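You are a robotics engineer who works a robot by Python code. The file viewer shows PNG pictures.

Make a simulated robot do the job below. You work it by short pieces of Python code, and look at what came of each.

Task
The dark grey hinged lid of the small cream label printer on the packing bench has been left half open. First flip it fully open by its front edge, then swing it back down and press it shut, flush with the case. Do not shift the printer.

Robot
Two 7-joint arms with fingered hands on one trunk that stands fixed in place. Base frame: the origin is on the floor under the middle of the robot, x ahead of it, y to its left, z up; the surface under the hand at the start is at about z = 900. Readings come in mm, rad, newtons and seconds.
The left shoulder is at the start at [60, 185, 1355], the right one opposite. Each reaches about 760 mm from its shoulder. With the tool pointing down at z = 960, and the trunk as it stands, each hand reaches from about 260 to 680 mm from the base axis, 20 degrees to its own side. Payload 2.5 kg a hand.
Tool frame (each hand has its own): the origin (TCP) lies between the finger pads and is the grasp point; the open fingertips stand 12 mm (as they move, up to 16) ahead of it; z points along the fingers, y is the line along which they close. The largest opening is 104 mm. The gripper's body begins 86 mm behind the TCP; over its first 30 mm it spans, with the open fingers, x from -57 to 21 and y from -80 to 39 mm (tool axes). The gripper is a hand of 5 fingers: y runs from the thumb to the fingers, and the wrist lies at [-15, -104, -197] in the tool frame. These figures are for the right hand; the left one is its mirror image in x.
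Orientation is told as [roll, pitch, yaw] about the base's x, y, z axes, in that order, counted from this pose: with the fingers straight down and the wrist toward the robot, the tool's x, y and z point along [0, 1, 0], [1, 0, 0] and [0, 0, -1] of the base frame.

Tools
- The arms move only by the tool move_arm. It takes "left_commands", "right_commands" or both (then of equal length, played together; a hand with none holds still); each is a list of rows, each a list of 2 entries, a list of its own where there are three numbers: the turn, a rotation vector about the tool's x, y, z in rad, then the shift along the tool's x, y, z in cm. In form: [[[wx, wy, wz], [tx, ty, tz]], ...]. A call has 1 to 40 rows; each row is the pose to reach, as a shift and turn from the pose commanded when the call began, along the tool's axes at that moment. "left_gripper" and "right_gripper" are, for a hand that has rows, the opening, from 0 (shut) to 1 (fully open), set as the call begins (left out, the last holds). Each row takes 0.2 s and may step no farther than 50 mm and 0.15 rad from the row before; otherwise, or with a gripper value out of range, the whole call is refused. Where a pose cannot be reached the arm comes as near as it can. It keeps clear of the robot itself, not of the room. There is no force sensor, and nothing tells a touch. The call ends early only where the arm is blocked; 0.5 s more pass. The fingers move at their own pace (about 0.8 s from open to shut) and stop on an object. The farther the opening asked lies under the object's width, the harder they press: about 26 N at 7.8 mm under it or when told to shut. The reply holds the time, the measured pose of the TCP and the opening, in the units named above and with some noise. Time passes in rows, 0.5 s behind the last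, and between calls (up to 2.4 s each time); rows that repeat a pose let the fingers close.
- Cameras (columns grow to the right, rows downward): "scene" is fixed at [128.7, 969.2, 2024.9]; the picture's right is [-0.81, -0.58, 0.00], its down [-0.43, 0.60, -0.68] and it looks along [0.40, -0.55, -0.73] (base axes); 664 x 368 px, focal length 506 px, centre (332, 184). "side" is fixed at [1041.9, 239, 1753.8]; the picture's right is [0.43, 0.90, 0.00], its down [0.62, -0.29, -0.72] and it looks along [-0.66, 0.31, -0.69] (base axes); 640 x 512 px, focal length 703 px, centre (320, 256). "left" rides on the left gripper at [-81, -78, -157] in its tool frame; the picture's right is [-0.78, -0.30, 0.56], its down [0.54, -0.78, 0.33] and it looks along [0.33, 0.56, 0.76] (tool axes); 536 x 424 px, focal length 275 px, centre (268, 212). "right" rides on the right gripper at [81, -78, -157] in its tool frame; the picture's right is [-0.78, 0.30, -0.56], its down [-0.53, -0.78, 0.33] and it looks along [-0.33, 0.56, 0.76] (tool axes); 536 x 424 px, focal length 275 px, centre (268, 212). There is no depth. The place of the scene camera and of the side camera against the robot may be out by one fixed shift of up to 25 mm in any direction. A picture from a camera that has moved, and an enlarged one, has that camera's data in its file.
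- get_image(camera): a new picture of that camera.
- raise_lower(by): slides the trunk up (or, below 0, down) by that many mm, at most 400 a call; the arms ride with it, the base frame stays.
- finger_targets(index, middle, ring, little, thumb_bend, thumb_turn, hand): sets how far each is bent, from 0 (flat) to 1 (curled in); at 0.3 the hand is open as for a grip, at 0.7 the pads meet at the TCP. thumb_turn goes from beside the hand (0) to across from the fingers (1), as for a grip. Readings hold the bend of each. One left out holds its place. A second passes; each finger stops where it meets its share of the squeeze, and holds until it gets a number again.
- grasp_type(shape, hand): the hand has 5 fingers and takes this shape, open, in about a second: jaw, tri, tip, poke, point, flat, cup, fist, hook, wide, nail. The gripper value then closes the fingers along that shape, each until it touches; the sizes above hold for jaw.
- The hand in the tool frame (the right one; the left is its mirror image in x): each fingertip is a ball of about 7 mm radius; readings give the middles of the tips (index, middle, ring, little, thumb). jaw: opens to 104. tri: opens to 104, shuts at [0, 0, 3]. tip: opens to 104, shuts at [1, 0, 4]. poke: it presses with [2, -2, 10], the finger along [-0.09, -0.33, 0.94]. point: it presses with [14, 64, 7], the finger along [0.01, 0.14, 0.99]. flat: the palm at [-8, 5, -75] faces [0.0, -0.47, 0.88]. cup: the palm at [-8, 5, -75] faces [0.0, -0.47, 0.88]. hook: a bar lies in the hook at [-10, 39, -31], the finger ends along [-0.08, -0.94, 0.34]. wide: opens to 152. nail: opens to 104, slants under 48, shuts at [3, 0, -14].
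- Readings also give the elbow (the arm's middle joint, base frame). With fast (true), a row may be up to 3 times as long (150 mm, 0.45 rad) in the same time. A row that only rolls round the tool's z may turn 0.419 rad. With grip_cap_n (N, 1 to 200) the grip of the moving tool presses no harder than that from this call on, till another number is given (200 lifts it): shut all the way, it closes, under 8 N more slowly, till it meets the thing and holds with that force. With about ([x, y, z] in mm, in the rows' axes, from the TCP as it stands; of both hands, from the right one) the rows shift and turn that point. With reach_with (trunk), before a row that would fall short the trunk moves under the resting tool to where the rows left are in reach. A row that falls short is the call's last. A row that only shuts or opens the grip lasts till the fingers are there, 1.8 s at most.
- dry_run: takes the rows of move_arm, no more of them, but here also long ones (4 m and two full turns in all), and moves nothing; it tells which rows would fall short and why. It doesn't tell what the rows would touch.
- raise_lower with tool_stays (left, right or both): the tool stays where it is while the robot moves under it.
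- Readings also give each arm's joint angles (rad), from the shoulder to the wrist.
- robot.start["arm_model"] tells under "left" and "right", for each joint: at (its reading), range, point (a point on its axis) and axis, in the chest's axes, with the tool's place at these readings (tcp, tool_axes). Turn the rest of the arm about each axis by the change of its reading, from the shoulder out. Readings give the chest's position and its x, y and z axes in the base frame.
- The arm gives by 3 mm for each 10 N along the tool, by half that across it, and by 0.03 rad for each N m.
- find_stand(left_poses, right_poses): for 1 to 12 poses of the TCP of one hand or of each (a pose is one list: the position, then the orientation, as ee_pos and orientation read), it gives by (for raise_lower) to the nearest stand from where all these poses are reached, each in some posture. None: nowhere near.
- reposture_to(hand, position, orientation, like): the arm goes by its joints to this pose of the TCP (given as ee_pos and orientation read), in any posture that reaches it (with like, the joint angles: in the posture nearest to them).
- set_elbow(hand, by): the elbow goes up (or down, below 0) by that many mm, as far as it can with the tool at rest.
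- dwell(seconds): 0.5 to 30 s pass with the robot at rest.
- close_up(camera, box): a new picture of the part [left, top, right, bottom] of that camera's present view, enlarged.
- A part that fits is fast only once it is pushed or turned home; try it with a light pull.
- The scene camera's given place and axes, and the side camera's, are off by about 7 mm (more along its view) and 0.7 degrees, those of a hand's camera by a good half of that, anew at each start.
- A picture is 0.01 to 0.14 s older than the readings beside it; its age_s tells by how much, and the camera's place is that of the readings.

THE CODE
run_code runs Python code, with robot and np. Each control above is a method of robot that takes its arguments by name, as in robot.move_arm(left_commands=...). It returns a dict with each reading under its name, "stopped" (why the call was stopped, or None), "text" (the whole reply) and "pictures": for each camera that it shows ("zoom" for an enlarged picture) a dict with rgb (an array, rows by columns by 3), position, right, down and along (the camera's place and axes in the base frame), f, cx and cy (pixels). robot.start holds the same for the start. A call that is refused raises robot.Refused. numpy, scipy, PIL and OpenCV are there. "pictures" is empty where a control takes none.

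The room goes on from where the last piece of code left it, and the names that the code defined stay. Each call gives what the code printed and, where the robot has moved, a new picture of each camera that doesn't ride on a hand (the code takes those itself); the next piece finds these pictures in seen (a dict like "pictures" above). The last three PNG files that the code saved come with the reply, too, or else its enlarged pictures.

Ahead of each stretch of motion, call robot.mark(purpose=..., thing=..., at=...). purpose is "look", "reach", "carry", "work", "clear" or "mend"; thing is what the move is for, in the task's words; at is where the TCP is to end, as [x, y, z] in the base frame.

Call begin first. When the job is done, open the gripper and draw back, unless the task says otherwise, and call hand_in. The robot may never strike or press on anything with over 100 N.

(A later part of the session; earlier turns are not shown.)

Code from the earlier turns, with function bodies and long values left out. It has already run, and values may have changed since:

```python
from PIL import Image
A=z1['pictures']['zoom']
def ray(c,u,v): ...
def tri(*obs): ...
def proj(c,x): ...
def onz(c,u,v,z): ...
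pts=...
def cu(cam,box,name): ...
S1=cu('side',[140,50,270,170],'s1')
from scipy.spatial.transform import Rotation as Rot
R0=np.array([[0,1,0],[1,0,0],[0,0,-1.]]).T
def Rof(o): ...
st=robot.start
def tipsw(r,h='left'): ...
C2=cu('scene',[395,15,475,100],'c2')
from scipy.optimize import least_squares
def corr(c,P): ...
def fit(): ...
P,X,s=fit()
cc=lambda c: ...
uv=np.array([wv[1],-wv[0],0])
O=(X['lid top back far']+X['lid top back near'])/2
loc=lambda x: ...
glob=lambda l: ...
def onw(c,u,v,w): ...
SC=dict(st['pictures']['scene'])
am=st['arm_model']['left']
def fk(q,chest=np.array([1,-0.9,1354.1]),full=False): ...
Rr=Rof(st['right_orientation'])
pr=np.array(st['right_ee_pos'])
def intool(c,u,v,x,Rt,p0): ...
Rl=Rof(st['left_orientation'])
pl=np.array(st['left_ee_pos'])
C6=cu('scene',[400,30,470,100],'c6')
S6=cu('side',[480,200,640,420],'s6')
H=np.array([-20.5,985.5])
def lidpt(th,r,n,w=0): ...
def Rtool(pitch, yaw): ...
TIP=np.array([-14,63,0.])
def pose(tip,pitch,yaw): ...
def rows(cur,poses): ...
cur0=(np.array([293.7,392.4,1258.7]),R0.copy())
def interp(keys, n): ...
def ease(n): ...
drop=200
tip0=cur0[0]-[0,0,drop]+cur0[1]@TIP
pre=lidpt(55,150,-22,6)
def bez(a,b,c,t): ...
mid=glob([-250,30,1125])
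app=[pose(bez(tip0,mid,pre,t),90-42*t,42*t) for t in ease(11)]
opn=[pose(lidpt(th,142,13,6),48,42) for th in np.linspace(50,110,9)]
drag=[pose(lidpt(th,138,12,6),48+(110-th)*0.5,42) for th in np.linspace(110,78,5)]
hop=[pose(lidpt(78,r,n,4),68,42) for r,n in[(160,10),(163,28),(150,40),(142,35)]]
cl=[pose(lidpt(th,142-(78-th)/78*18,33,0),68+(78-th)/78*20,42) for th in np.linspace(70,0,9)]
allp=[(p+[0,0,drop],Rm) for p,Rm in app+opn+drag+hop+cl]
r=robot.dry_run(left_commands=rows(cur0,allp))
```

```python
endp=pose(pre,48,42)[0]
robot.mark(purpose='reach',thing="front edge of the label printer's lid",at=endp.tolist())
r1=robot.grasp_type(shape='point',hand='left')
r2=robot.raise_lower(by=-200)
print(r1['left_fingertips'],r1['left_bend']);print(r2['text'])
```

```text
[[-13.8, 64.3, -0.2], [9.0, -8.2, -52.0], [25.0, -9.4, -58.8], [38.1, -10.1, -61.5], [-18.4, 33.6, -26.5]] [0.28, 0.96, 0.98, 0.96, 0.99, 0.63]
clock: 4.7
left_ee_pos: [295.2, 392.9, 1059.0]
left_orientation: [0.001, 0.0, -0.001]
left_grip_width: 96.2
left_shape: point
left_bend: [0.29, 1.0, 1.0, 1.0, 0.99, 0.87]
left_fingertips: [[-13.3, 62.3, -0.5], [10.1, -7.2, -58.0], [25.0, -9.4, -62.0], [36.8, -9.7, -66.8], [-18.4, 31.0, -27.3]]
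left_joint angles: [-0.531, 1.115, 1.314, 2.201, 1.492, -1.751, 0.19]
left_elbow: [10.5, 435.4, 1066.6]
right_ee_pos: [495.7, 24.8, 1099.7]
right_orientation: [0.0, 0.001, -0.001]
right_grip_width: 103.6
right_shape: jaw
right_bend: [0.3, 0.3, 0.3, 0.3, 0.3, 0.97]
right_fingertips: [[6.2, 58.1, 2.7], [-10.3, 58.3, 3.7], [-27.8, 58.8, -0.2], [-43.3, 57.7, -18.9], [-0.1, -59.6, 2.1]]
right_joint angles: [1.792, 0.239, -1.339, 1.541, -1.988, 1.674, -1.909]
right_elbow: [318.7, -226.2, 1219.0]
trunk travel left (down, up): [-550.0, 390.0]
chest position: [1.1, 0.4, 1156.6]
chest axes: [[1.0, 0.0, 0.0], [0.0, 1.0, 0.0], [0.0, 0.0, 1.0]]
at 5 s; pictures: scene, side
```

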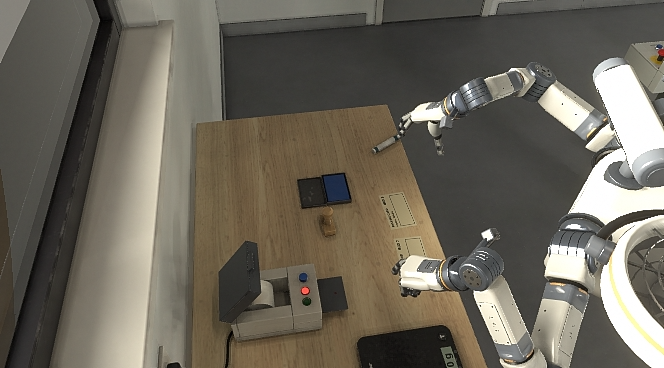

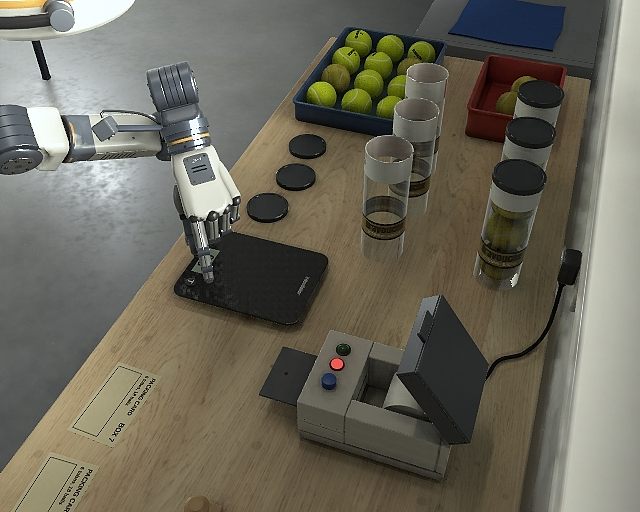

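```python
TIP=np.array([-13.5,62.5,-0.4])
cur=(np.array([294.5,392.6,1058.9]),R0.copy())
log=[]
def go(poses,**kw):
    global cur
    r=robot.move_arm(left_commands=rows(cur,poses),**kw)
    cur=poses[-1];log.append(r)
    t=tipsw(r)[0]
    print('stopped',r['stopped'],'| tcp err',np.array(r['left_ee_pos'])-cur[0],'| rot err deg',np.degrees(Rot.from_matrix(Rof(r['left_orientation'])@cur[1].T).as_rotvec()))
    print('tip loc',loc(t),'tip tool',r['left_fingertips'][0],'bend',r['left_bend'],'q',r['left_joint angles'],'chest',r['chest position'],'elbow',loc(r['left_elbow']))
    return r
tip0=cur[0]+cur[1]@TIP
pre=lidpt(55,146,-14,6)
app=[pose(bez(tip0,glob([-250,25,1105]),pre,t),90-42*t,42*t) for t in ease(11)]
r=go(app);print(r['text'][:300])
Lp=robot.get_image(camera='left')['pictures']['left'];Lp['name']='left';Image.fromarray(Lp['rgb']).save('l.png')
S7=cu('side',[340,270,500,400],'s7');S7['name']='side'
C7=cu('scene',[210,225,330,305],'c7');C7['name']='scene'
t=tipsw(r)[0];print(proj(cc(S7),t),proj(cc(C7),t),proj(cc(Lp),t))
```

```text
stopped None | tcp err [ 0.4 -0.8 -0.8] | rot err deg [-0.2  0.1 -0.1]
tip loc [-116.     5.4 1096. ] tip tool [-13.3, 62.3, -0.5] bend [0.29, 1.0, 1.0, 1.0, 0.99, 0.87] q [-0.663, 1.759, 0.456, 1.744, 0.187, -0.967, 1.728] chest [-0.1, 0.1, 1153.7] elbow [-514.6  256.8 1189.3]
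clock: 7.3
left_ee_pos: [527.9, 530.5, 1054.1]
left_orientation: [-0.002, -0.73, 0.733]
left_grip_width: 96.2
left_shape: point
left_bend: [0.29, 1.0, 1.0, 1.0, 0.99, 0.87]
left_fingertips: [[-13.3, 62.3, -0.5], [10.1, -7.2, -58.0], [25.0, -9.4, -62.0], [36.8, -9.7, -66.8], [-18.4, 31.0, -27.3]]
lef
[230.2 226.4] [322.5 197.5] [269.9 181.2]
at 7 s; pictures: scene, side, l.png, s7.png, c7.png
```

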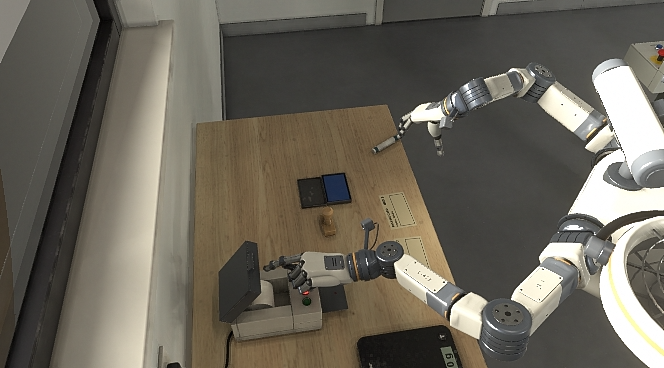

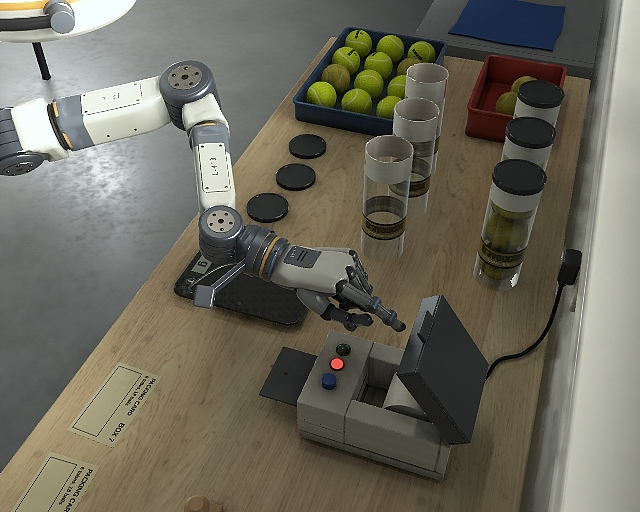

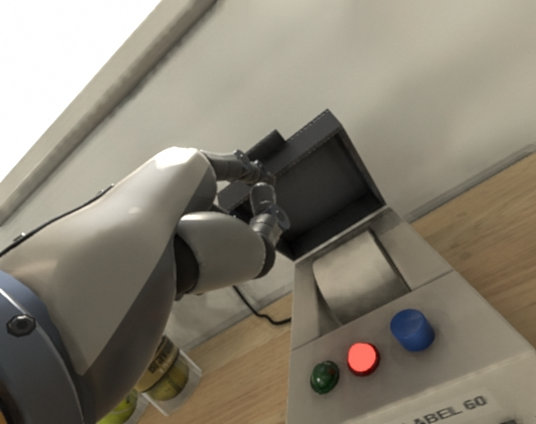

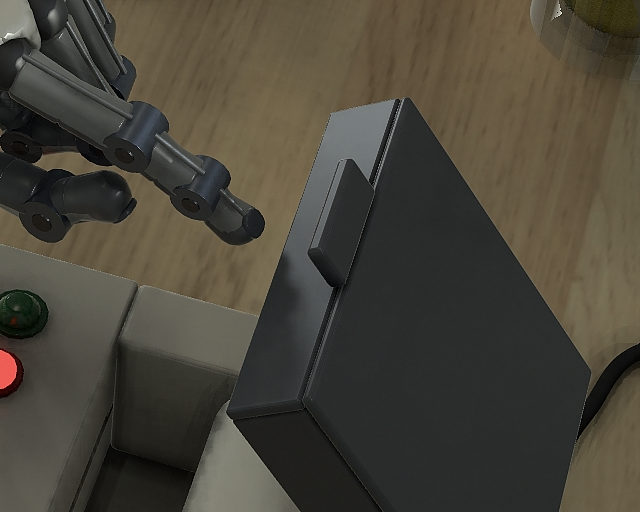

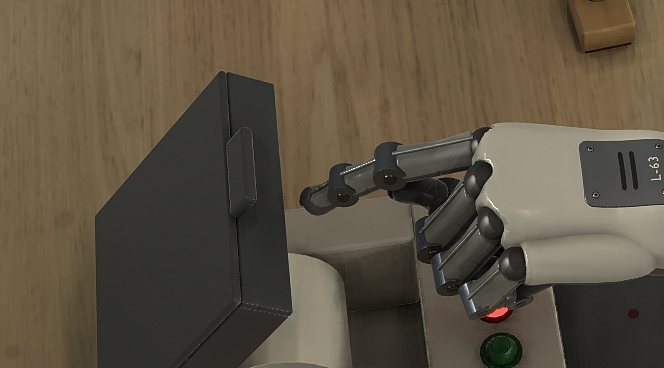

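```python
L4=cu('left',[215,90,415,270],'l4');L4['name']='left'
L5=cu('left',[270,250,490,424],'l5');L5['name']='left'
for k in pts: print(k,proj(cc(L4),X[k]),proj(cc(L5),X[k]))
print(proj(cc(L4),t),proj(cc(L4),glob([-86,-19.3,1123.5])))
print(loc(tri((cc(S7),240,222),(cc(C7),317,200))[0]),loc(t))
```

```text
blue [482.4 545.8] [331.3 174.7]
red [375.2 614.9] [220.4 246.2]
green [282.9 653. ] [125.  285.6]
dot [ 647.3 1124.2] [501.9 773. ]
trayc1 [1173.4 1372.6] [1046.  1029.9]
trayc2 [ 446.1 1405.3] [ 293.8 1063.7]
case f near side [763.2 602.8] [621.7 233.7]
case f far [204.1 823.5] [ 43.5 462. ]
seam near [570.9 414.9] [422.8  39.3]
seam far [213.3 612.2] [ 53.  243.5]
lid top front near [300.8  49.8] [ 143.6 -338.2]
lid top front far [ 43.1 250.4] [-123.  -130.7]
lid bot front near [328.   82.3] [ 171.6 -304.6]
lid bot front far [ 49.5 288.4] [-116.4  -91.4]
lid top back far [205.4 357.1] [ 44.8 -20.4]
lid top back near [405.  227.8] [ 251.2 -154.1]
[161.8 214.7] [177.9  95.9]
[-113.4    7.1 1097.2] [-116.     5.4 1096. ]
at 7 s; pictures: l4.png, l5.png
```

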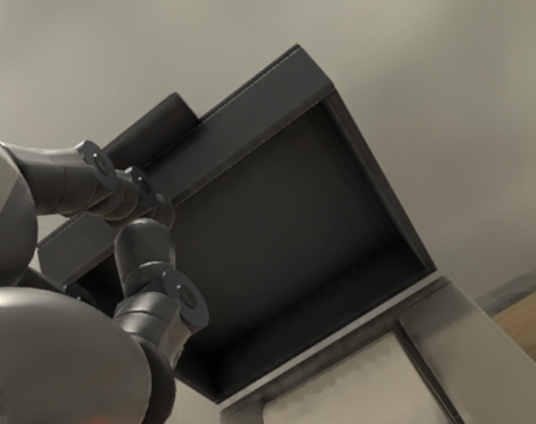

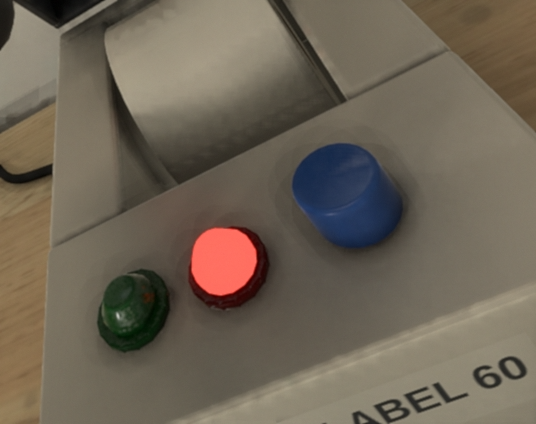

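```python
robot.mark(purpose='work',thing="label printer's lid: flip it fully open by its front edge",at=pose(lidpt(110,143,13,6),48,42)[0].tolist())
ps=[pose(lidpt(55,144.5,-2,6),48,42),pose(lidpt(55,143.5,9,6),48,42)]
ps+=[pose(lidpt(th,143.3,13,6),48,42) for th in(57,61,66,72,78,84,89.5,94,97.5,100)]
r=go(ps)
def look(tag):
    a=cu('side',[380,270,560,490],'s_'+tag);a['name']='side'
    b=cu('scene',[170,215,350,350],'c_'+tag);b['name']='scene'
    l=robot.get_image(camera='left')['pictures']['left'];l['name']='left';Image.fromarray(l['rgb']).save('l_'+tag+'.png')
    return a,b,l
Sa,Ca,La=look('100')
```

```text
stopped None | tcp err [ 0.4  0.5 -1.2] | rot err deg [-0.2  0.  -0.2]
tip loc [  17.7    6.2 1123. ] tip tool [-13.3, 62.3, -0.5] bend [0.29, 1.0, 1.0, 1.0, 0.99, 0.87] q [-1.124, 2.217, 0.536, 0.806, 0.555, -0.375, 1.778] chest [0.1, 0.1, 1153.7] elbow [-474.8  144.5 1213.4]
at 10 s; pictures: scene, side, s_100.png, c_100.png, l_100.png
```

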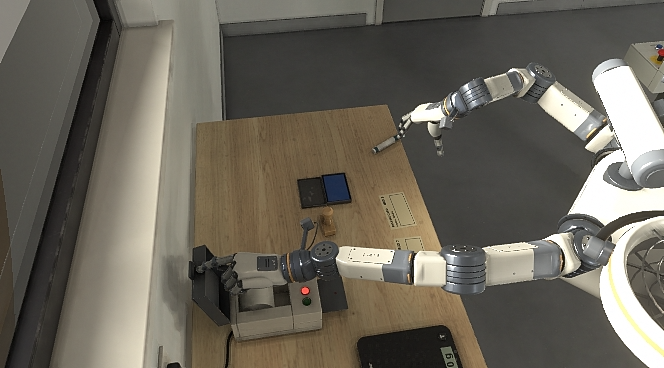

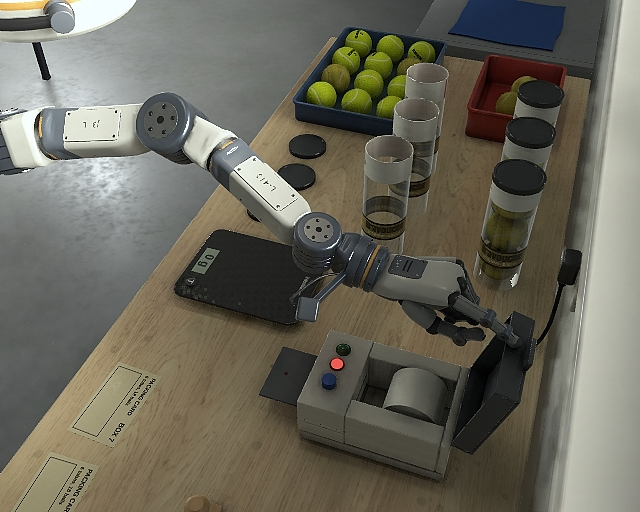

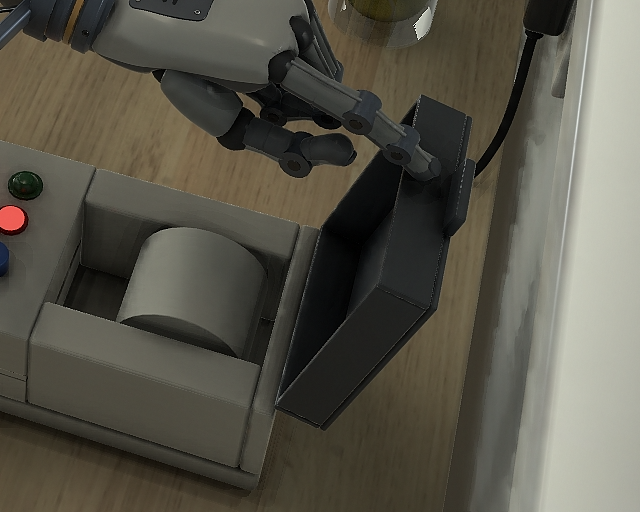

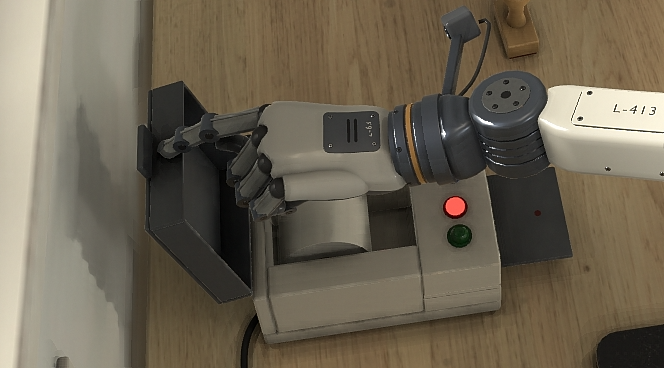

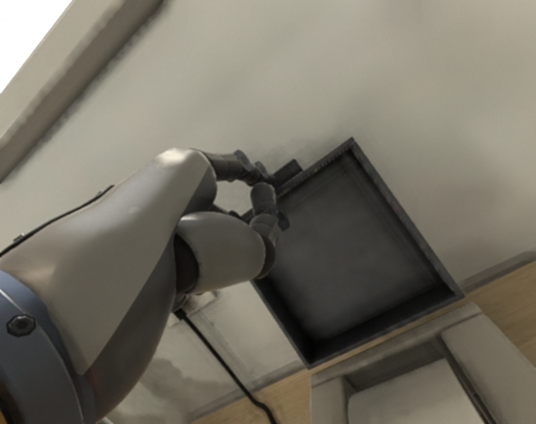

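```python
S8=cu('side',[470,300,560,400],'s8');S8['name']='side'
C8=cu('scene',[180,238,260,300],'c8');C8['name']='scene'
L8=cu('left',[240,115,400,241],'l8');L8['name']='left'
def rn(l,th):
    t=np.radians(th);d=np.array([l[0],l[2]])-H
    return np.array([d@[-np.cos(t),np.sin(t)],d@[np.sin(t),np.cos(t)]])
for n,a,b in[('bot front near',(379,286),(183,81)),('top front near',(436,308),(150,91)),('bot front far',(420,95),(184,220)),('top front far',(471,118),(146,230))]:
    x,e=tri((cc(Sa),*a),(cc(Ca),*b));print(n,loc(x),e)
print(onw(Sa,276,407,-63),onw(Sa,325,431,-63),onw(Ca,252,293,63),onw(Ca,219,304,63))
```

```text
bot front near [  11.4  -63.6 1113.3] [0.09448775178046573, 0.09448775178047478]
top front near [  38.3  -62.4 1107.4] [0.17602727136358026, 0.17602727136381244]
bot front far [  10.9   62.4 1114.3] [0.23301779397995515, 0.2330177939799696]
top front far [  38.9   62.  1107.5] [0.2757497766829943, 0.275749776682961]
[-21.4 -63.  990.3] [  5.6 -63.  982.1] [-21.6  63.  992.4] [  5.9  63.  982.5]
at 10 s; pictures: s8.png, c8.png, l8.png
```

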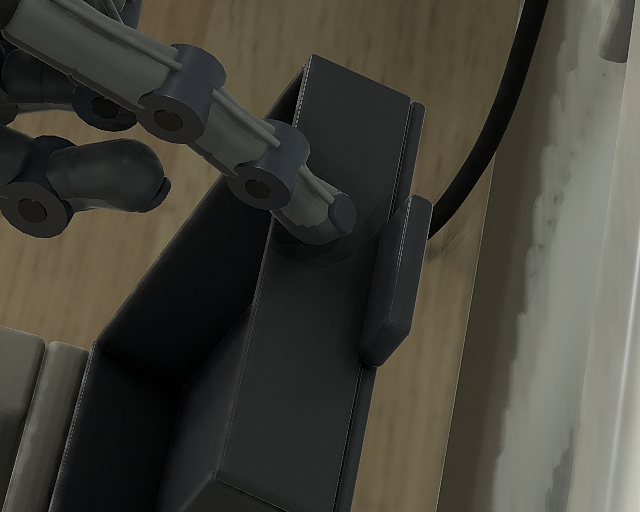

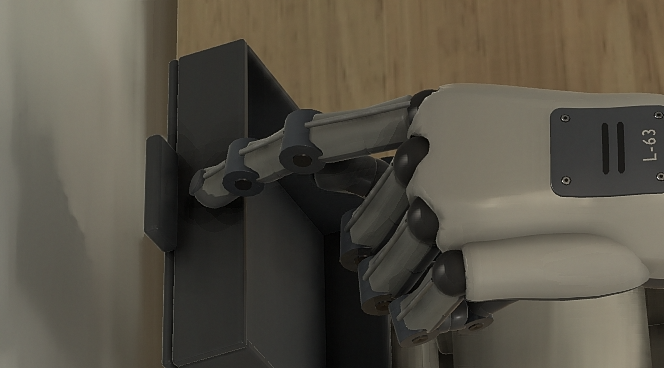

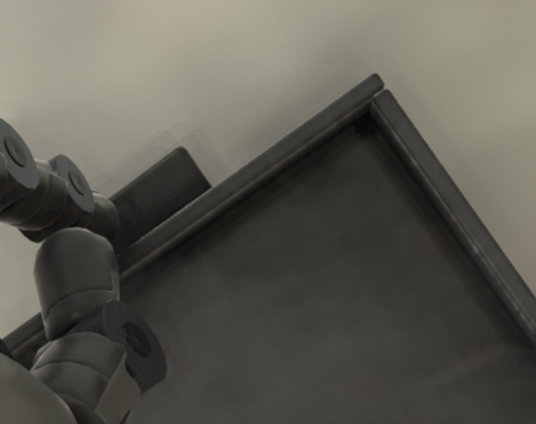

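```python
H=np.array([-22.5,987.0])
for n,a,b in[('bot front near',(218,481),(245,39)),('bot front far',(312,55),(247,343)),('top front far',(424,104),(165,364)),('tab tip near',(400,326),(153,137)),('tab tip far',(421,199),(151,232)),('tab under root near',(360,360),(177,152)),('tip',(320,212),(212,187))]:
    x,e=tri((cc(S8),*a),(cc(C8),*b));print(n,loc(x),rn(loc(x),105),np.round(e,1))
t=tipsw(log[-1])[0];print(rn(loc(t),105),proj(cc(S8),t),proj(cc(C8),t),proj(cc(L8),t))
print('at 55',rn([-97.5,0,1095.8],55),rn([-76,0,1110],55),rn([-85.7,0,1123],55))
print(proj(cc(L8),glob([11.2,-63,1113.8])))
```

```text
bot front near [  11.4  -64.5 1112.6] [130.1   0.2] [0.2 0.2]
bot front far [  11.2   62.6 1114.4] [131.8  -0.5] [0.5 0.5]
top front far [  38.9   62.2 1108. ] [132.7  28. ] [0. 0.]
tab tip near [  41.2  -19.2 1123.6] [148.4  26.1] [0.2 0.2]
tab tip far [  41.1   19.2 1122.7] [147.6  26.3] [0.3 0.3]
tab under root near [  35.4  -20.5 1110.7] [134.5  23.9] [0.2 0.2]
tip [  20.3    5.8 1124.9] [144.3   5.6] [0.4 0.4]
[141.7   3.7] [308.7 213.7] [221.5 190. ] [ 93.2 229.6]
at 55 [132.1   1. ] [131.4  26.7] [147.7  26.2]
[372.2  79.5]
at 10 s; pictures: none, as the robot has not moved
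```

```python
ps=[pose(lidpt(105,r_,n_,5),48,42) for r_,n_ in[(141,9),(140,13),(139.5,15.5)]]
r=go(ps)
S9=cu('side',[470,300,560,400],'s9');S9['name']='side'
C9=cu('scene',[180,238,260,300],'c9');C9['name']='scene'
Sb=cu('side',[250,280,560,490],'sb');Sb['name']='side'
print(rn(loc(tipsw(r)[0]),105))
```

```text
stopped None | tcp err [ 0.4 -0.3  2.3] | rot err deg [-0.1 -0.5 -0.4]
tip loc [  27.5    5.3 1117. ] tip tool [-12.7, 59.6, 1.5] bend [0.31, 1.0, 1.0, 1.0, 0.99, 0.87] q [-1.159, 2.396, 0.105, 0.658, 0.592, -0.222, 2.204] chest [-1.4, -0.7, 1152.5] elbow [-474.4   98.9 1214.8]
[138.5  14.6]
at 11 s; pictures: scene, side, s9.png, c9.png, sb.png
```

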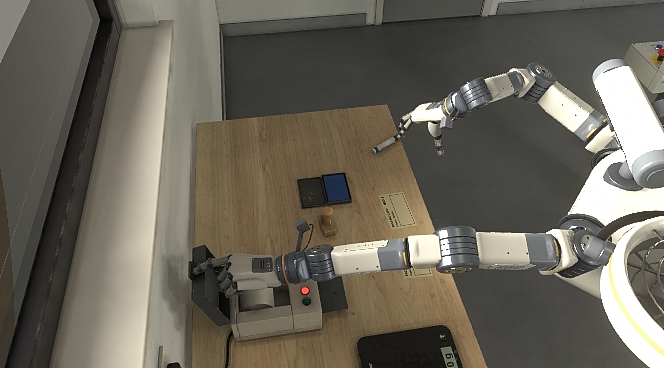

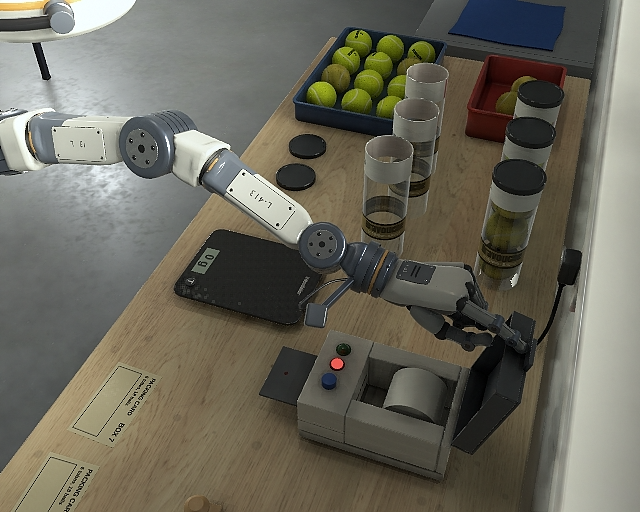

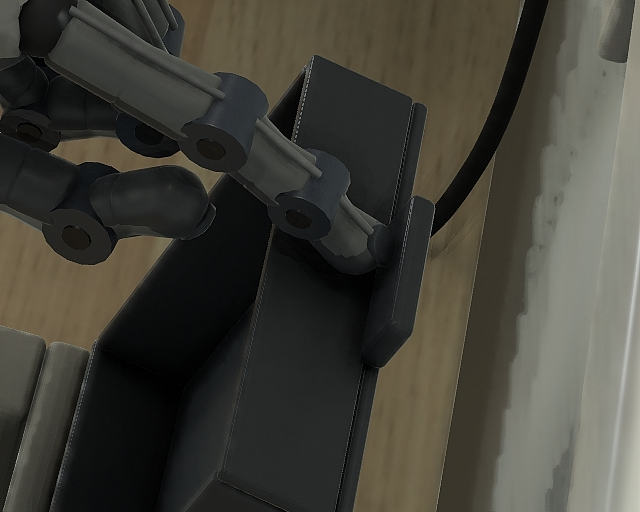

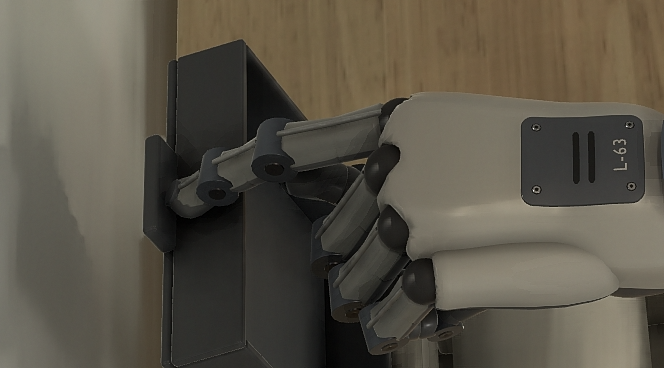

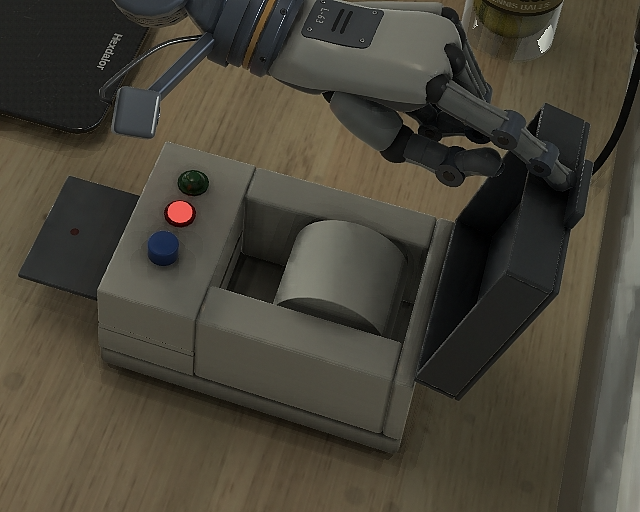

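```python
robot.mark(purpose='work',thing="label printer's lid: swing it back down",at=pose(lidpt(60,135.5,13,5),55,42)[0].tolist())
ps=[pose(lidpt(105,136,13,5),48,42),pose(lidpt(104.5,134,13,5),48,42)]
for th in(102,98,93,87,81,75,69,64,61,60):
    k=(105-th)/45
    ps.append(pose(lidpt(th,134+1.8*k,13,5),48+7*k,42))
r=go(ps)
print(rn(loc(tipsw(r)[0]),60))
S10=cu('side',[350,270,510,420],'s10');S10['name']='side'
C10=cu('scene',[200,225,330,325],'c10');C10['name']='scene'
```

```text
stopped None | tcp err [-1.4 -1.3 -0.4] | rot err deg [ 0.  -0.  -0.1]
tip loc [ -80.5    4.3 1111.1] tip tool [-14.2, 63.2, -0.3] bend [0.29, 1.0, 1.0, 1.0, 0.99, 0.87] q [-0.525, 2.309, -0.105, 1.51, 0.529, -0.59, 2.114] chest [0.1, 0.4, 1153.7] elbow [-516.1  172.4 1300.8]
[136.4  11.8]
at 14 s; pictures: scene, side, s10.png, c10.png
```

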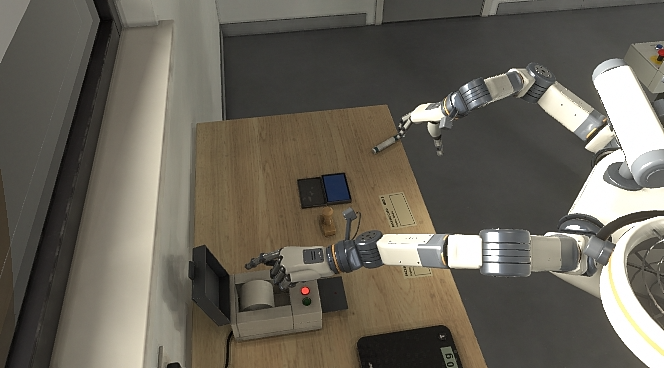

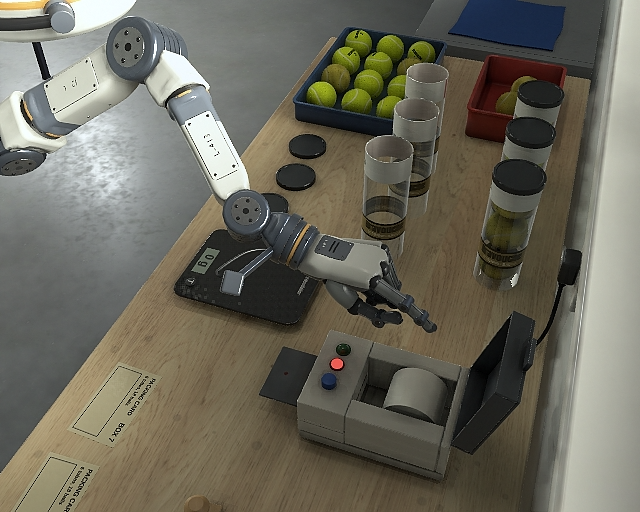

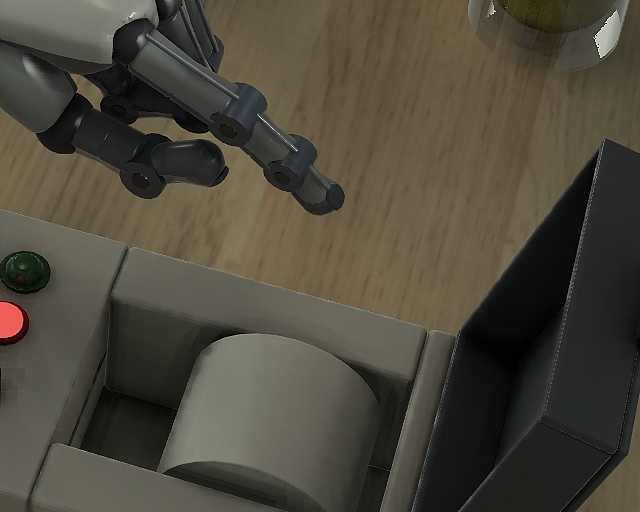

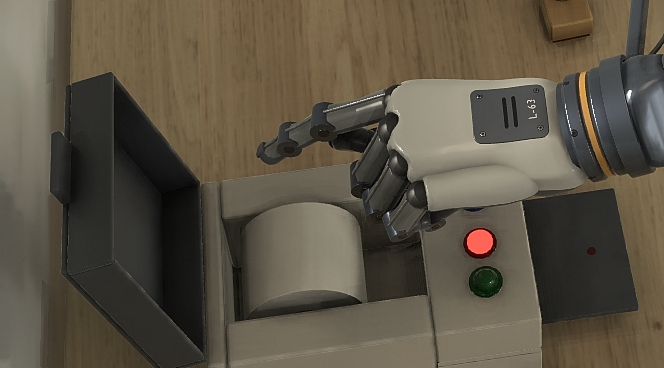

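```python
robot.mark(purpose='mend',thing="label printer's lid: hook two fingers over its front edge",at=pose(lidpt(105,131,34,43),48,45)[0].tolist())
r=robot.finger_targets(index=0.3,middle=0.3,thumb_bend=0.3,hand='left');print(r['text'][:520])
S11=cu('side',[330,250,470,370],'s11');S11['name']='side'
C11=cu('scene',[230,230,330,305],'c11');C11['name']='scene'
Sc=cu('side',[250,280,510,490],'sc2');Sc['name']='side'
import cv2
def shift(a,b,box):
    g=lambda c:cv2.cvtColor(c['rgb'],cv2.COLOR_RGB2GRAY)[box[1]:box[3],box[0]:box[2]].astype(np.float32)
    ga,gb=g(a),g(b);return cv2.phaseCorrelate(ga,gb,cv2.createHanningWindow(ga.shape[::-1],cv2.CV_32F))
print(shift(A,Sc,(10,230,250,420)),shift(A,Sc,(330,420,520,510)))
```

```text
clock: 15.2
left_ee_pos: [549.3, 551.9, 1074.4]
left_orientation: [0.0, -0.612, 0.732]
left_grip_width: 94.3
left_shape: fingers
left_bend: [0.33, 0.82, 1.0, 1.0, 0.35, 0.89]
left_fingertips: [[-6.2, 54.3, 4.3], [10.1, 0.8, -29.5], [25.0, -9.4, -62.0], [36.8, -9.7, -66.8], [-16.4, -54.7, 2.4]]
left_joint angles: [-0.525, 2.311, -0.105, 1.508, 0.531, -0.588, 2.112]
left_elbow: [170.0, 386.7, 1300.8]
right_ee_pos: [495.0, 23.2, 1098.7]
right_orientation: [0.0, 0.001, -0.001]
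right_grip_width: 103.6
right_shape: jaw
r
((0.15015118423019658, -0.08252281853992827), 0.9234346982505587) ((-0.08511650848147667, 0.01973739367254268), 0.968485376128444)
at 15 s; pictures: scene, side, s11.png, c11.png, sc2.png
```

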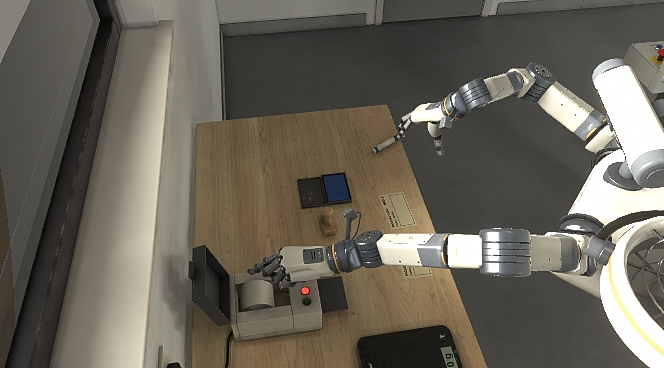

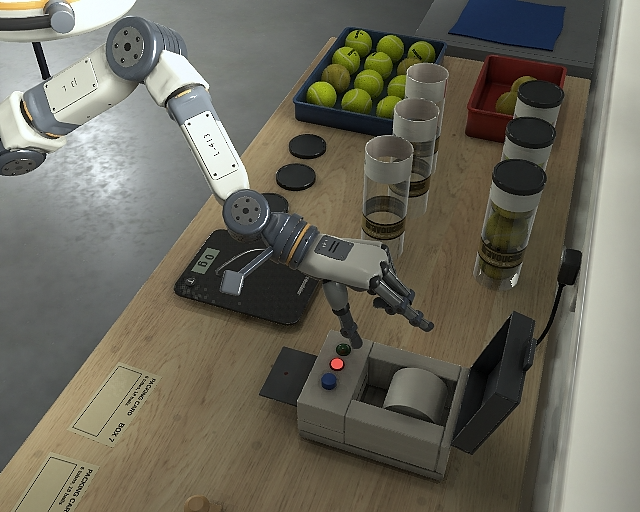

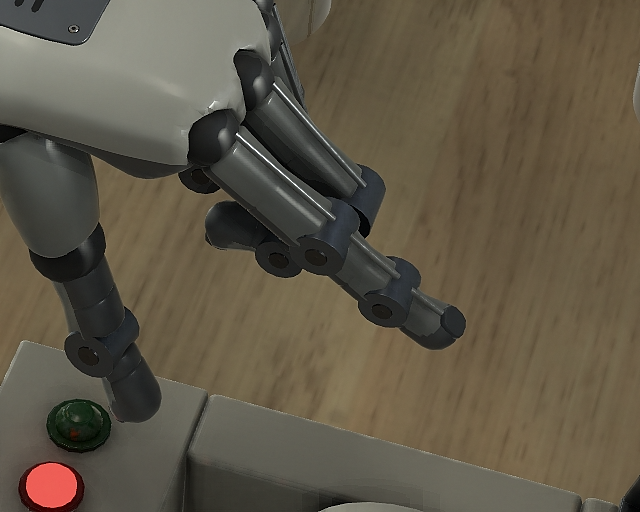

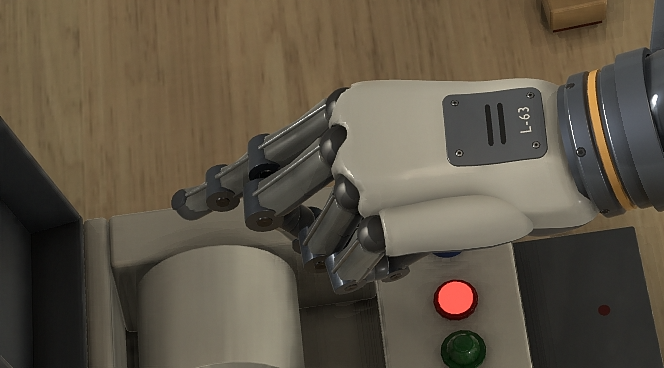

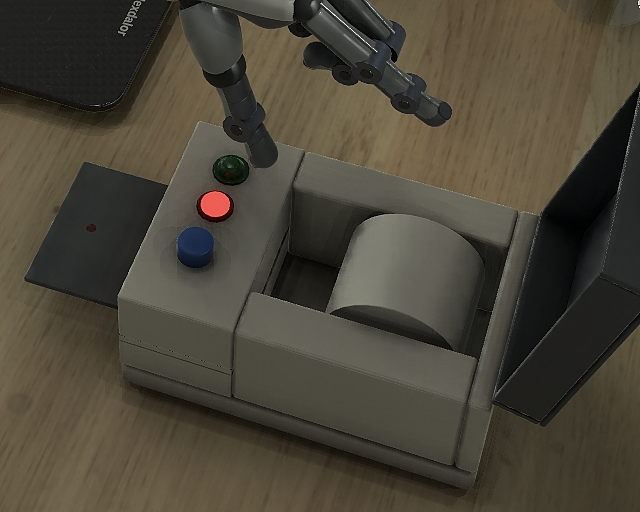

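```python
g=robot.get_image(camera='left');print(g['text'][:600]);Image.fromarray(g['pictures']['left']['rgb']).save('l.png')
WR=np.array([15,-104.4,-197.2]);SH=np.array([60,185,1154.])
def wd(ps): return np.linalg.norm(ps[0]+ps[1]@WR-SH)
TIP=np.array([-6,58.5,3.])
for pitch in(46,48,50,52):
  for n_ in (32,34,36,38):
    p_=pose(lidpt(105,137,n_,36),pitch,45)
    r=robot.dry_run(left_commands=rows(cur,[pose(lidpt(95,146,20,36),pitch,45),p_]));print(pitch,n_,round(wd(p_),1),r['text'].split('\n')[0][:110])
```

```text
taken
46 32 526.7 left hand would fall short: row 2 (row 2: joint 1 at its end (1 is at the shoulder); short by 14.0 mm and 0.0 
46 34 528.6 left hand would fall short: row 2 (row 2: joint 1 at its end (1 is at the shoulder); short by 16.0 mm and 0.0 
46 36 530.6 left hand would fall short: row 2 (row 2: joint 1 at its end (1 is at the shoulder); short by 19.0 mm and 0.0 
46 38 532.5 left hand would fall short: row 2 (row 2: joint 1 at its end (1 is at the shoulder); short by 21.0 mm and 0.0 
48 32 527.8 left hand would fall short: row 2 (row 2: joint 1 at its end (1 is at the shoulder); short by 13.0 mm and 0.0 
48 34 529.7 left hand would fall short: row 2 (row 2: joint 1 at its end (1 is at the shoulder); short by 15.0 mm and 0.0 
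48 36 531.7 left hand would fall short: row 2 (row 2: joint 1 at its end (1 is at the shoulder); short by 17.0 mm and 0.0 
48 38 533.6 left hand would fall short: row 2 (row 2: joint 1 at its end (1 is at the shoulder); short by 20.0 mm and 0.0 
50 32 529.4 left hand would fall short: row 2 (row 2: joint 1 at its end (1 is at the shoulder); short by 13.0 mm and 0.0 
50 34 531.3 left hand would fall short: row 2 (row 2: joint 1 at its end (1 is at the shoulder); short by 15.0 mm and 0.0 
50 36 533.2 left hand would fall short: row 2 (row 2: joint 1 at its end (1 is at the shoulder); short by 17.0 mm and 0.0 
50 38 535.1 left hand would fall short: row 2 (row 2: joint 1 at its end (1 is at the shoulder); short by 19.0 mm and 0.0 
52 32 531.4 left hand would fall short: row 2 (row 2: joint 1 at its end (1 is at the shoulder); short by 13.0 mm and 0.0 
52 34 533.3 left hand would fall short: row 2 (row 2: joint 1 at its end (1 is at the shoulder); short by 15.0 mm and 0.0 
52 36 535.2 left hand would fall short: row 2 (row 2: joint 1 at its end (1 is at the shoulder); short by 17.0 mm and 0.0 
52 38 537.1 left hand would fall short: row 2 (row 2: joint 1 at its end (1 is at the shoulder); short by 19.0 mm and 0.0
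at 15 s; pictures: scene, side, l.png
```

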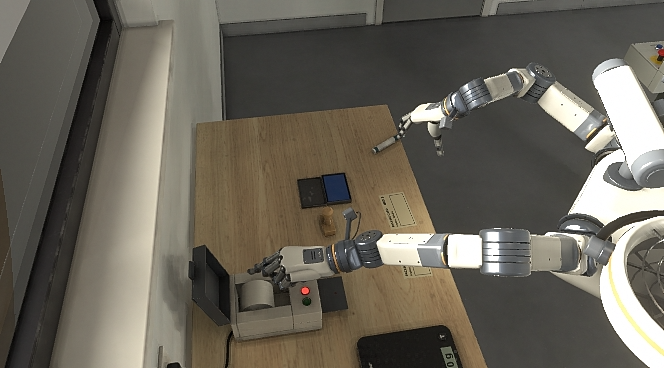

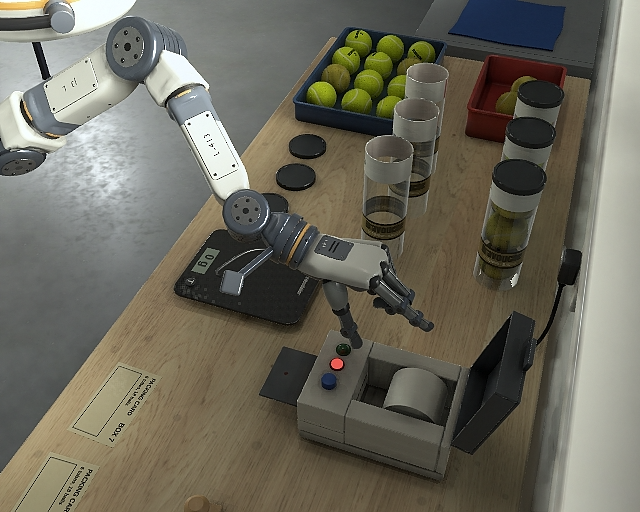

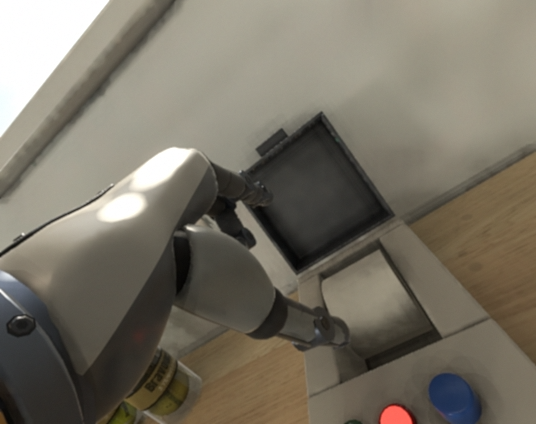

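```python
lo,hi=np.array(am['range']).T
def ik(ps,q0,chestz=1154.,wq=1e-3):
    ch=np.array([0,0,chestz])
    def res(q):
        p,Rt=fk(q,ch);return np.r_[p-ps[0],200*Rot.from_matrix(Rt@ps[1].T).as_rotvec(),wq*(q-q0)]
    s=least_squares(res,np.clip(q0,lo+1e-4,hi-1e-4),bounds=(lo,hi));return s.x,s.fun[:3],np.degrees(s.fun[3:6]/200)
qa=np.array([-1.15,2.396,0.105,0.658,0.592,-0.222,2.204])
for r_ in log[-4:]:
    print('fk check',fk(r_['left_joint angles'],np.array([0,0,1154.]))[0]-r_['left_ee_pos'])
TIP=np.array([-13.5,62.5,-0.4])
with np.printoptions(precision=2):
  for th,r_,n_ in[(105,139.5,15.5),(105,136,13),(104.5,134,13),(102,134,13)]:
    p_=pose(lidpt(th,r_,n_,5),48,42);print(th,r_,n_,round(wd(p_),1),*ik(p_,qa))
  for cz in(1154,1124,1094,1064):
   for pitch in (40,44,48):
    p_=pose(lidpt(105,137,33,52),pitch,47);q,e,er=ik(p_,qa,cz);print(cz,pitch,q,np.linalg.norm(e).round(1),er)
```

```text
fk check [-1.4  0.5 -0.3]
fk check [-0.2 -1.3  0.5]
fk check [ 0.3 -0.2  0.2]
fk check [ 0.6  0.7 -1.3]
105 139.5 15.5 514.8 [-1.15  2.43 -0.    0.67  0.57 -0.21  2.33] [-0.78 -0.53  0.25] [ 0.01 -0.03 -0.02]
105 136 13 511.5 [-1.14  2.38  0.13  0.7   0.56 -0.25  2.2 ] [-0.  0.  0.] [ 0. -0.  0.]
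104.5 134 13 509.9 [-1.14  2.36  0.17  0.72  0.54 -0.27  2.17] [-0.  0.  0.] [ 0. -0.  0.]
102 134 13 504.4 [-1.08  2.36  0.13  0.79  0.49 -0.3   2.23] [-0.  0.  0.] [-0.  0.  0.]
1154 40 [-1.15  2.35 -0.    0.76  0.2  -0.42  2.67] 20.0 [-0.71  0.56 -0.64]
1154 44 [-1.15  2.36 -0.    0.71  0.35 -0.33  2.53] 15.0 [-0.21  0.03 -0.46]
1154 48 [-1.15  2.37 -0.    0.66  0.62 -0.24  2.27] 11.5 [ 0.12 -0.3  -0.32]
1124 40 [-1.15  2.37 -0.    0.67  0.3  -0.35  2.58] 10.9 [-0.2   0.11 -0.34]
1124 44 [-1.15  2.38 -0.    0.62  0.54 -0.25  2.34] 7.1 [ 0.05 -0.14 -0.2 ]
1124 48 [-1.15  2.39 -0.    0.56  1.05 -0.18  1.84] 5.4 [ 0.18 -0.27 -0.14]
1094 40 [-1.15  2.39 -0.    0.57  0.47 -0.27  2.41] 4.3 [ 0.01 -0.05 -0.12]
1094 44 [-1.15  2.4  -0.    0.51  0.94 -0.18  1.95] 2.2 [ 0.07 -0.1  -0.06]
1094 48 [-1.15  2.41  0.    0.45  1.69 -0.18  1.2 ] 2.4 [ 0.14 -0.18 -0.05]
1064 40 [-1.15  2.41 -0.    0.47  0.81 -0.19  2.07] 0.7 [ 0.02 -0.03 -0.02]
1064 44 [-1.15  2.41 -0.    0.4   1.59 -0.16  1.3 ] 0.6 [ 0.03 -0.04 -0.01]
1064 48 [-1.15  2.42 -0.    0.34  2.17 -0.23  0.72] 2.5 [ 0.2  -0.24 -0.04]
at 15 s; pictures: none, as the robot has not moved
```

```python
r=robot.raise_lower(by=-80,tool_stays='left');log.append(r);print(r['text'])
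print(np.array(r['left_ee_pos'])-cur[0])
S11=cu('side',[330,250,470,370],'s11');S11['name']='side'
```

```text
clock: 17.1
left_ee_pos: [549.3, 552.1, 1075.0]
left_orientation: [-0.001, -0.613, 0.733]
left_grip_width: 101.2
left_shape: fingers
left_bend: [0.32, 0.39, 1.0, 1.0, 0.33, 0.88]
left_fingertips: [[-6.2, 54.3, 4.3], [10.3, 48.1, 1.3], [25.0, -9.4, -62.0], [36.8, -9.7, -66.8], [-16.8, -61.8, 0.9]]
left_joint angles: [-0.4, 2.498, -0.237, 1.44, 0.887, -0.424, 1.904]
left_elbow: [161.6, 350.8, 1266.6]
right_ee_pos: [495.5, 23.3, 1019.1]
right_orientation: [0.0, 0.001, -0.001]
right_grip_width: 103.6
right_shape: jaw
right_bend: [0.3, 0.3, 0.3, 0.3, 0.3, 0.97]
right_fingertips: [[6.2, 58.1, 2.7], [-10.3, 58.3, 3.7], [-27.8, 58.8, -0.2], [-43.3, 57.7, -18.9], [-0.1, -59.6, 2.1]]
right_joint angles: [1.794, 0.241, -1.347, 1.545, -1.986, 1.667, -1.904]
right_elbow: [319.0, -229.7, 1142.0]
trunk travel left (down, up): [-470.0, 470.0]
chest position: [0.5, -0.2, 1077.5]
chest axes: [[1.0, 0.0, -0.0001], [0.0, 1.0, 0.0], [0.0001, 0.0, 1.0]]
[-1.2 -1.1  0.1]
at 17 s; pictures: scene, side, s11.png
```

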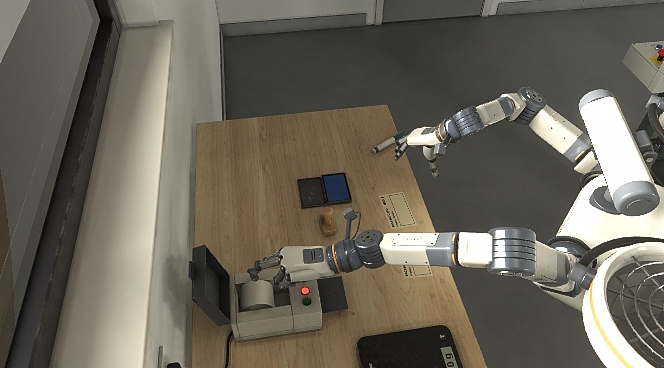

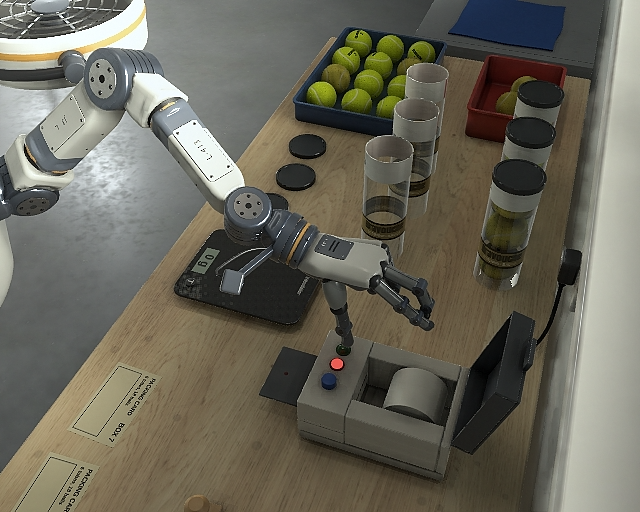

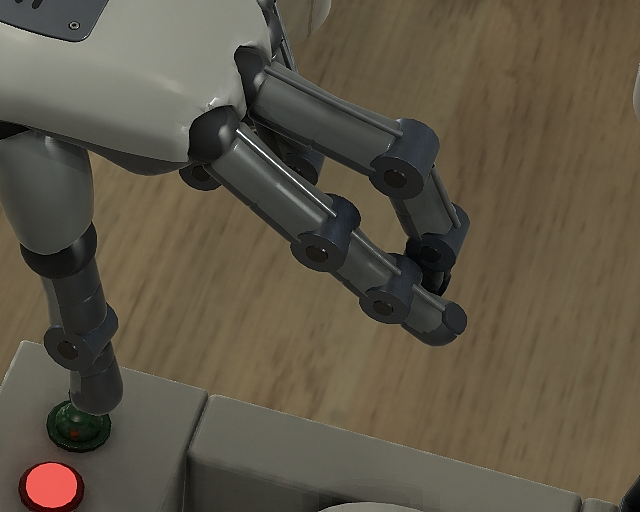

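```python
S11['name']='side'
Rl=Rof(r['left_orientation']);pl=np.array(r['left_ee_pos'])
for n,p,x in[('mid PIP',(395,178),2),('mid DIP',(430,252),3),('idx PIP',(319,251),-15),('idx DIP',(383,307),-14)]:
    print(n,intool(S11,*p,x,Rl,pl))
SH=np.array([60,185,1075.])
TIP=np.array([10.5,56,3.5])
def path_to(pend,n=6):
    t0=cur[0]+cur[1]@TIP
    return t0
for pitch in(42,44,46):
  for r_,n_ in ((138,31),(136,34),(133,36),(130,37)):
    t0=cur[0]+cur[1]@TIP
    ps=[pose(bez(t0,glob([-30,45,1140]),lidpt(105,148,22,53),t),55+(pitch-55)*t,42+3*t) for t in ease(6)]+[pose(lidpt(105,r_,n_,53),pitch,45)]
    d=robot.dry_run(left_commands=rows(cur,ps));q,e,er=ik(ps[-1],qa,1075.)
    print(pitch,r_,n_,round(wd(ps[-1]),1),np.linalg.norm(e).round(1),d['text'].split('\n')[0][:120], loc(d['left fingertips at the last pose, as now bent (base frame)'][1]))
```

```text
mid PIP [  2.   67.5 -42.2]
mid DIP [  3.   62.9 -14. ]
idx PIP [-15.   44.7 -35.3]
idx DIP [-14.   51.7 -11.2]
42 138 31 528.2 2.6 every row is in reach [  34.9   53.2 1107. ]
42 136 34 530.3 5.0 left hand would fall short: row 7 (row 7: joint 1 at its end (1 is at the shoulder); short by 6.0 mm and 0.0 rad; anothe [  37.8   53.2 1105. ]
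42 133 36 531.1 6.4 left hand would fall short: row 7 (row 7: joint 1 at its end (1 is at the shoulder); short by 8.0 mm and 0.0 rad; anothe [  39.2   53.2 1101. ]
42 130 37 531.1 6.8 left hand would fall short: row 7 (row 7: joint 1 at its end (1 is at the shoulder); short by 10.0 mm and 0.0 rad; anoth [  39.2   53.2 1098. ]
44 138 31 529.8 2.9 every row is in reach [  34.9   53.2 1108. ]
44 136 34 531.9 5.2 left hand would fall short: row 7 (row 7: joint 1 at its end (1 is at the shoulder); short by 6.0 mm and 0.0 rad; anothe [  37.8   53.2 1105. ]
44 133 36 532.7 6.4 left hand would fall short: row 7 (row 7: joint 1 at its end (1 is at the shoulder); short by 10.0 mm and 0.0 rad; anoth [  39.2   53.2 1102. ]
44 130 37 532.5 6.7 left hand would fall short: row 7 (row 7: joint 1 at its end (1 is at the shoulder); short by 11.0 mm and 0.0 rad; anoth [  39.2   53.2 1098. ]
46 138 31 531.9 3.7 left hand would fall short: row 7 (row 7: joint 1 at its end (1 is at the shoulder); short by 6.0 mm and 0.0 rad; anothe [  34.9   53.2 1108. ]
46 136 34 533.9 5.8 left hand would fall short: row 7 (row 7: joint 1 at its end (1 is at the shoulder); short by 8.0 mm and 0.0 rad; the la [  37.8   53.2 1105. ]
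46 133 36 534.6 6.9 left hand would fall short: row 7 (row 7: joint 1 at its end (1 is at the shoulder); short by 11.0 mm and 0.0 rad; the l [  39.2   53.2 1102. ]
46 130 37 534.5 7.1 left hand would fall short: row 7 (row 7: joint 1 at its end (1 is at the shoulder); short by 12.0 mm and 0.0 rad; the l [  39.2   53.2 1099. ]
at 17 s; pictures: scene, side
```

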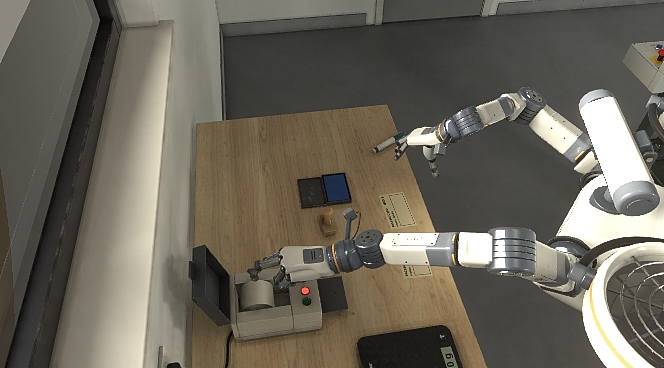

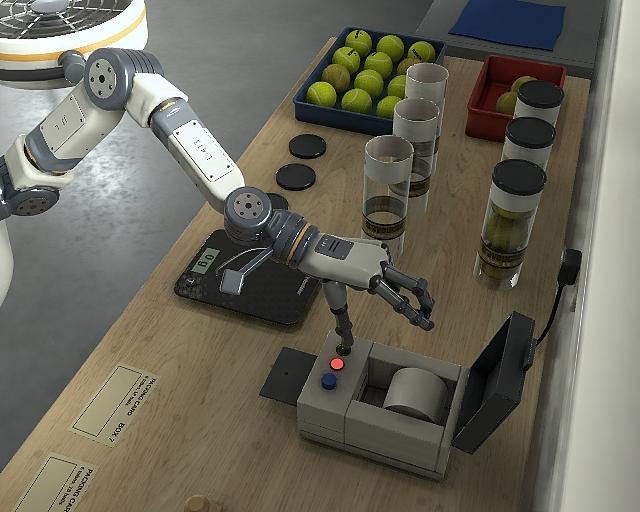

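```python
r=robot.finger_targets(index=0.2,middle=0.23,hand='left');print(r['text'][:420]);log.append(r)
S11=cu('side',[330,250,470,370],'s11');S11['name']='side'
```

```text
clock: 18.2
left_ee_pos: [549.2, 552.1, 1074.6]
left_orientation: [0.001, -0.613, 0.734]
left_grip_width: 118.9
left_shape: fingers
left_bend: [0.2, 0.23, 1.0, 1.0, 0.3, 0.89]
left_fingertips: [[-7.9, 73.7, -3.9], [11.1, 71.5, 2.4], [25.0, -9.4, -62.0], [36.8, -9.7, -66.8], [-16.8, -61.8, 0.9]]
left_joint angles: [-0.4, 2.496, -0.236, 1.442, 0.885, -0.424, 1.904]
left_elbow: [161.6, 350.8, 1266.6]
right_ee_pos: [495.
at 18 s; pictures: scene, side, s11.png
```

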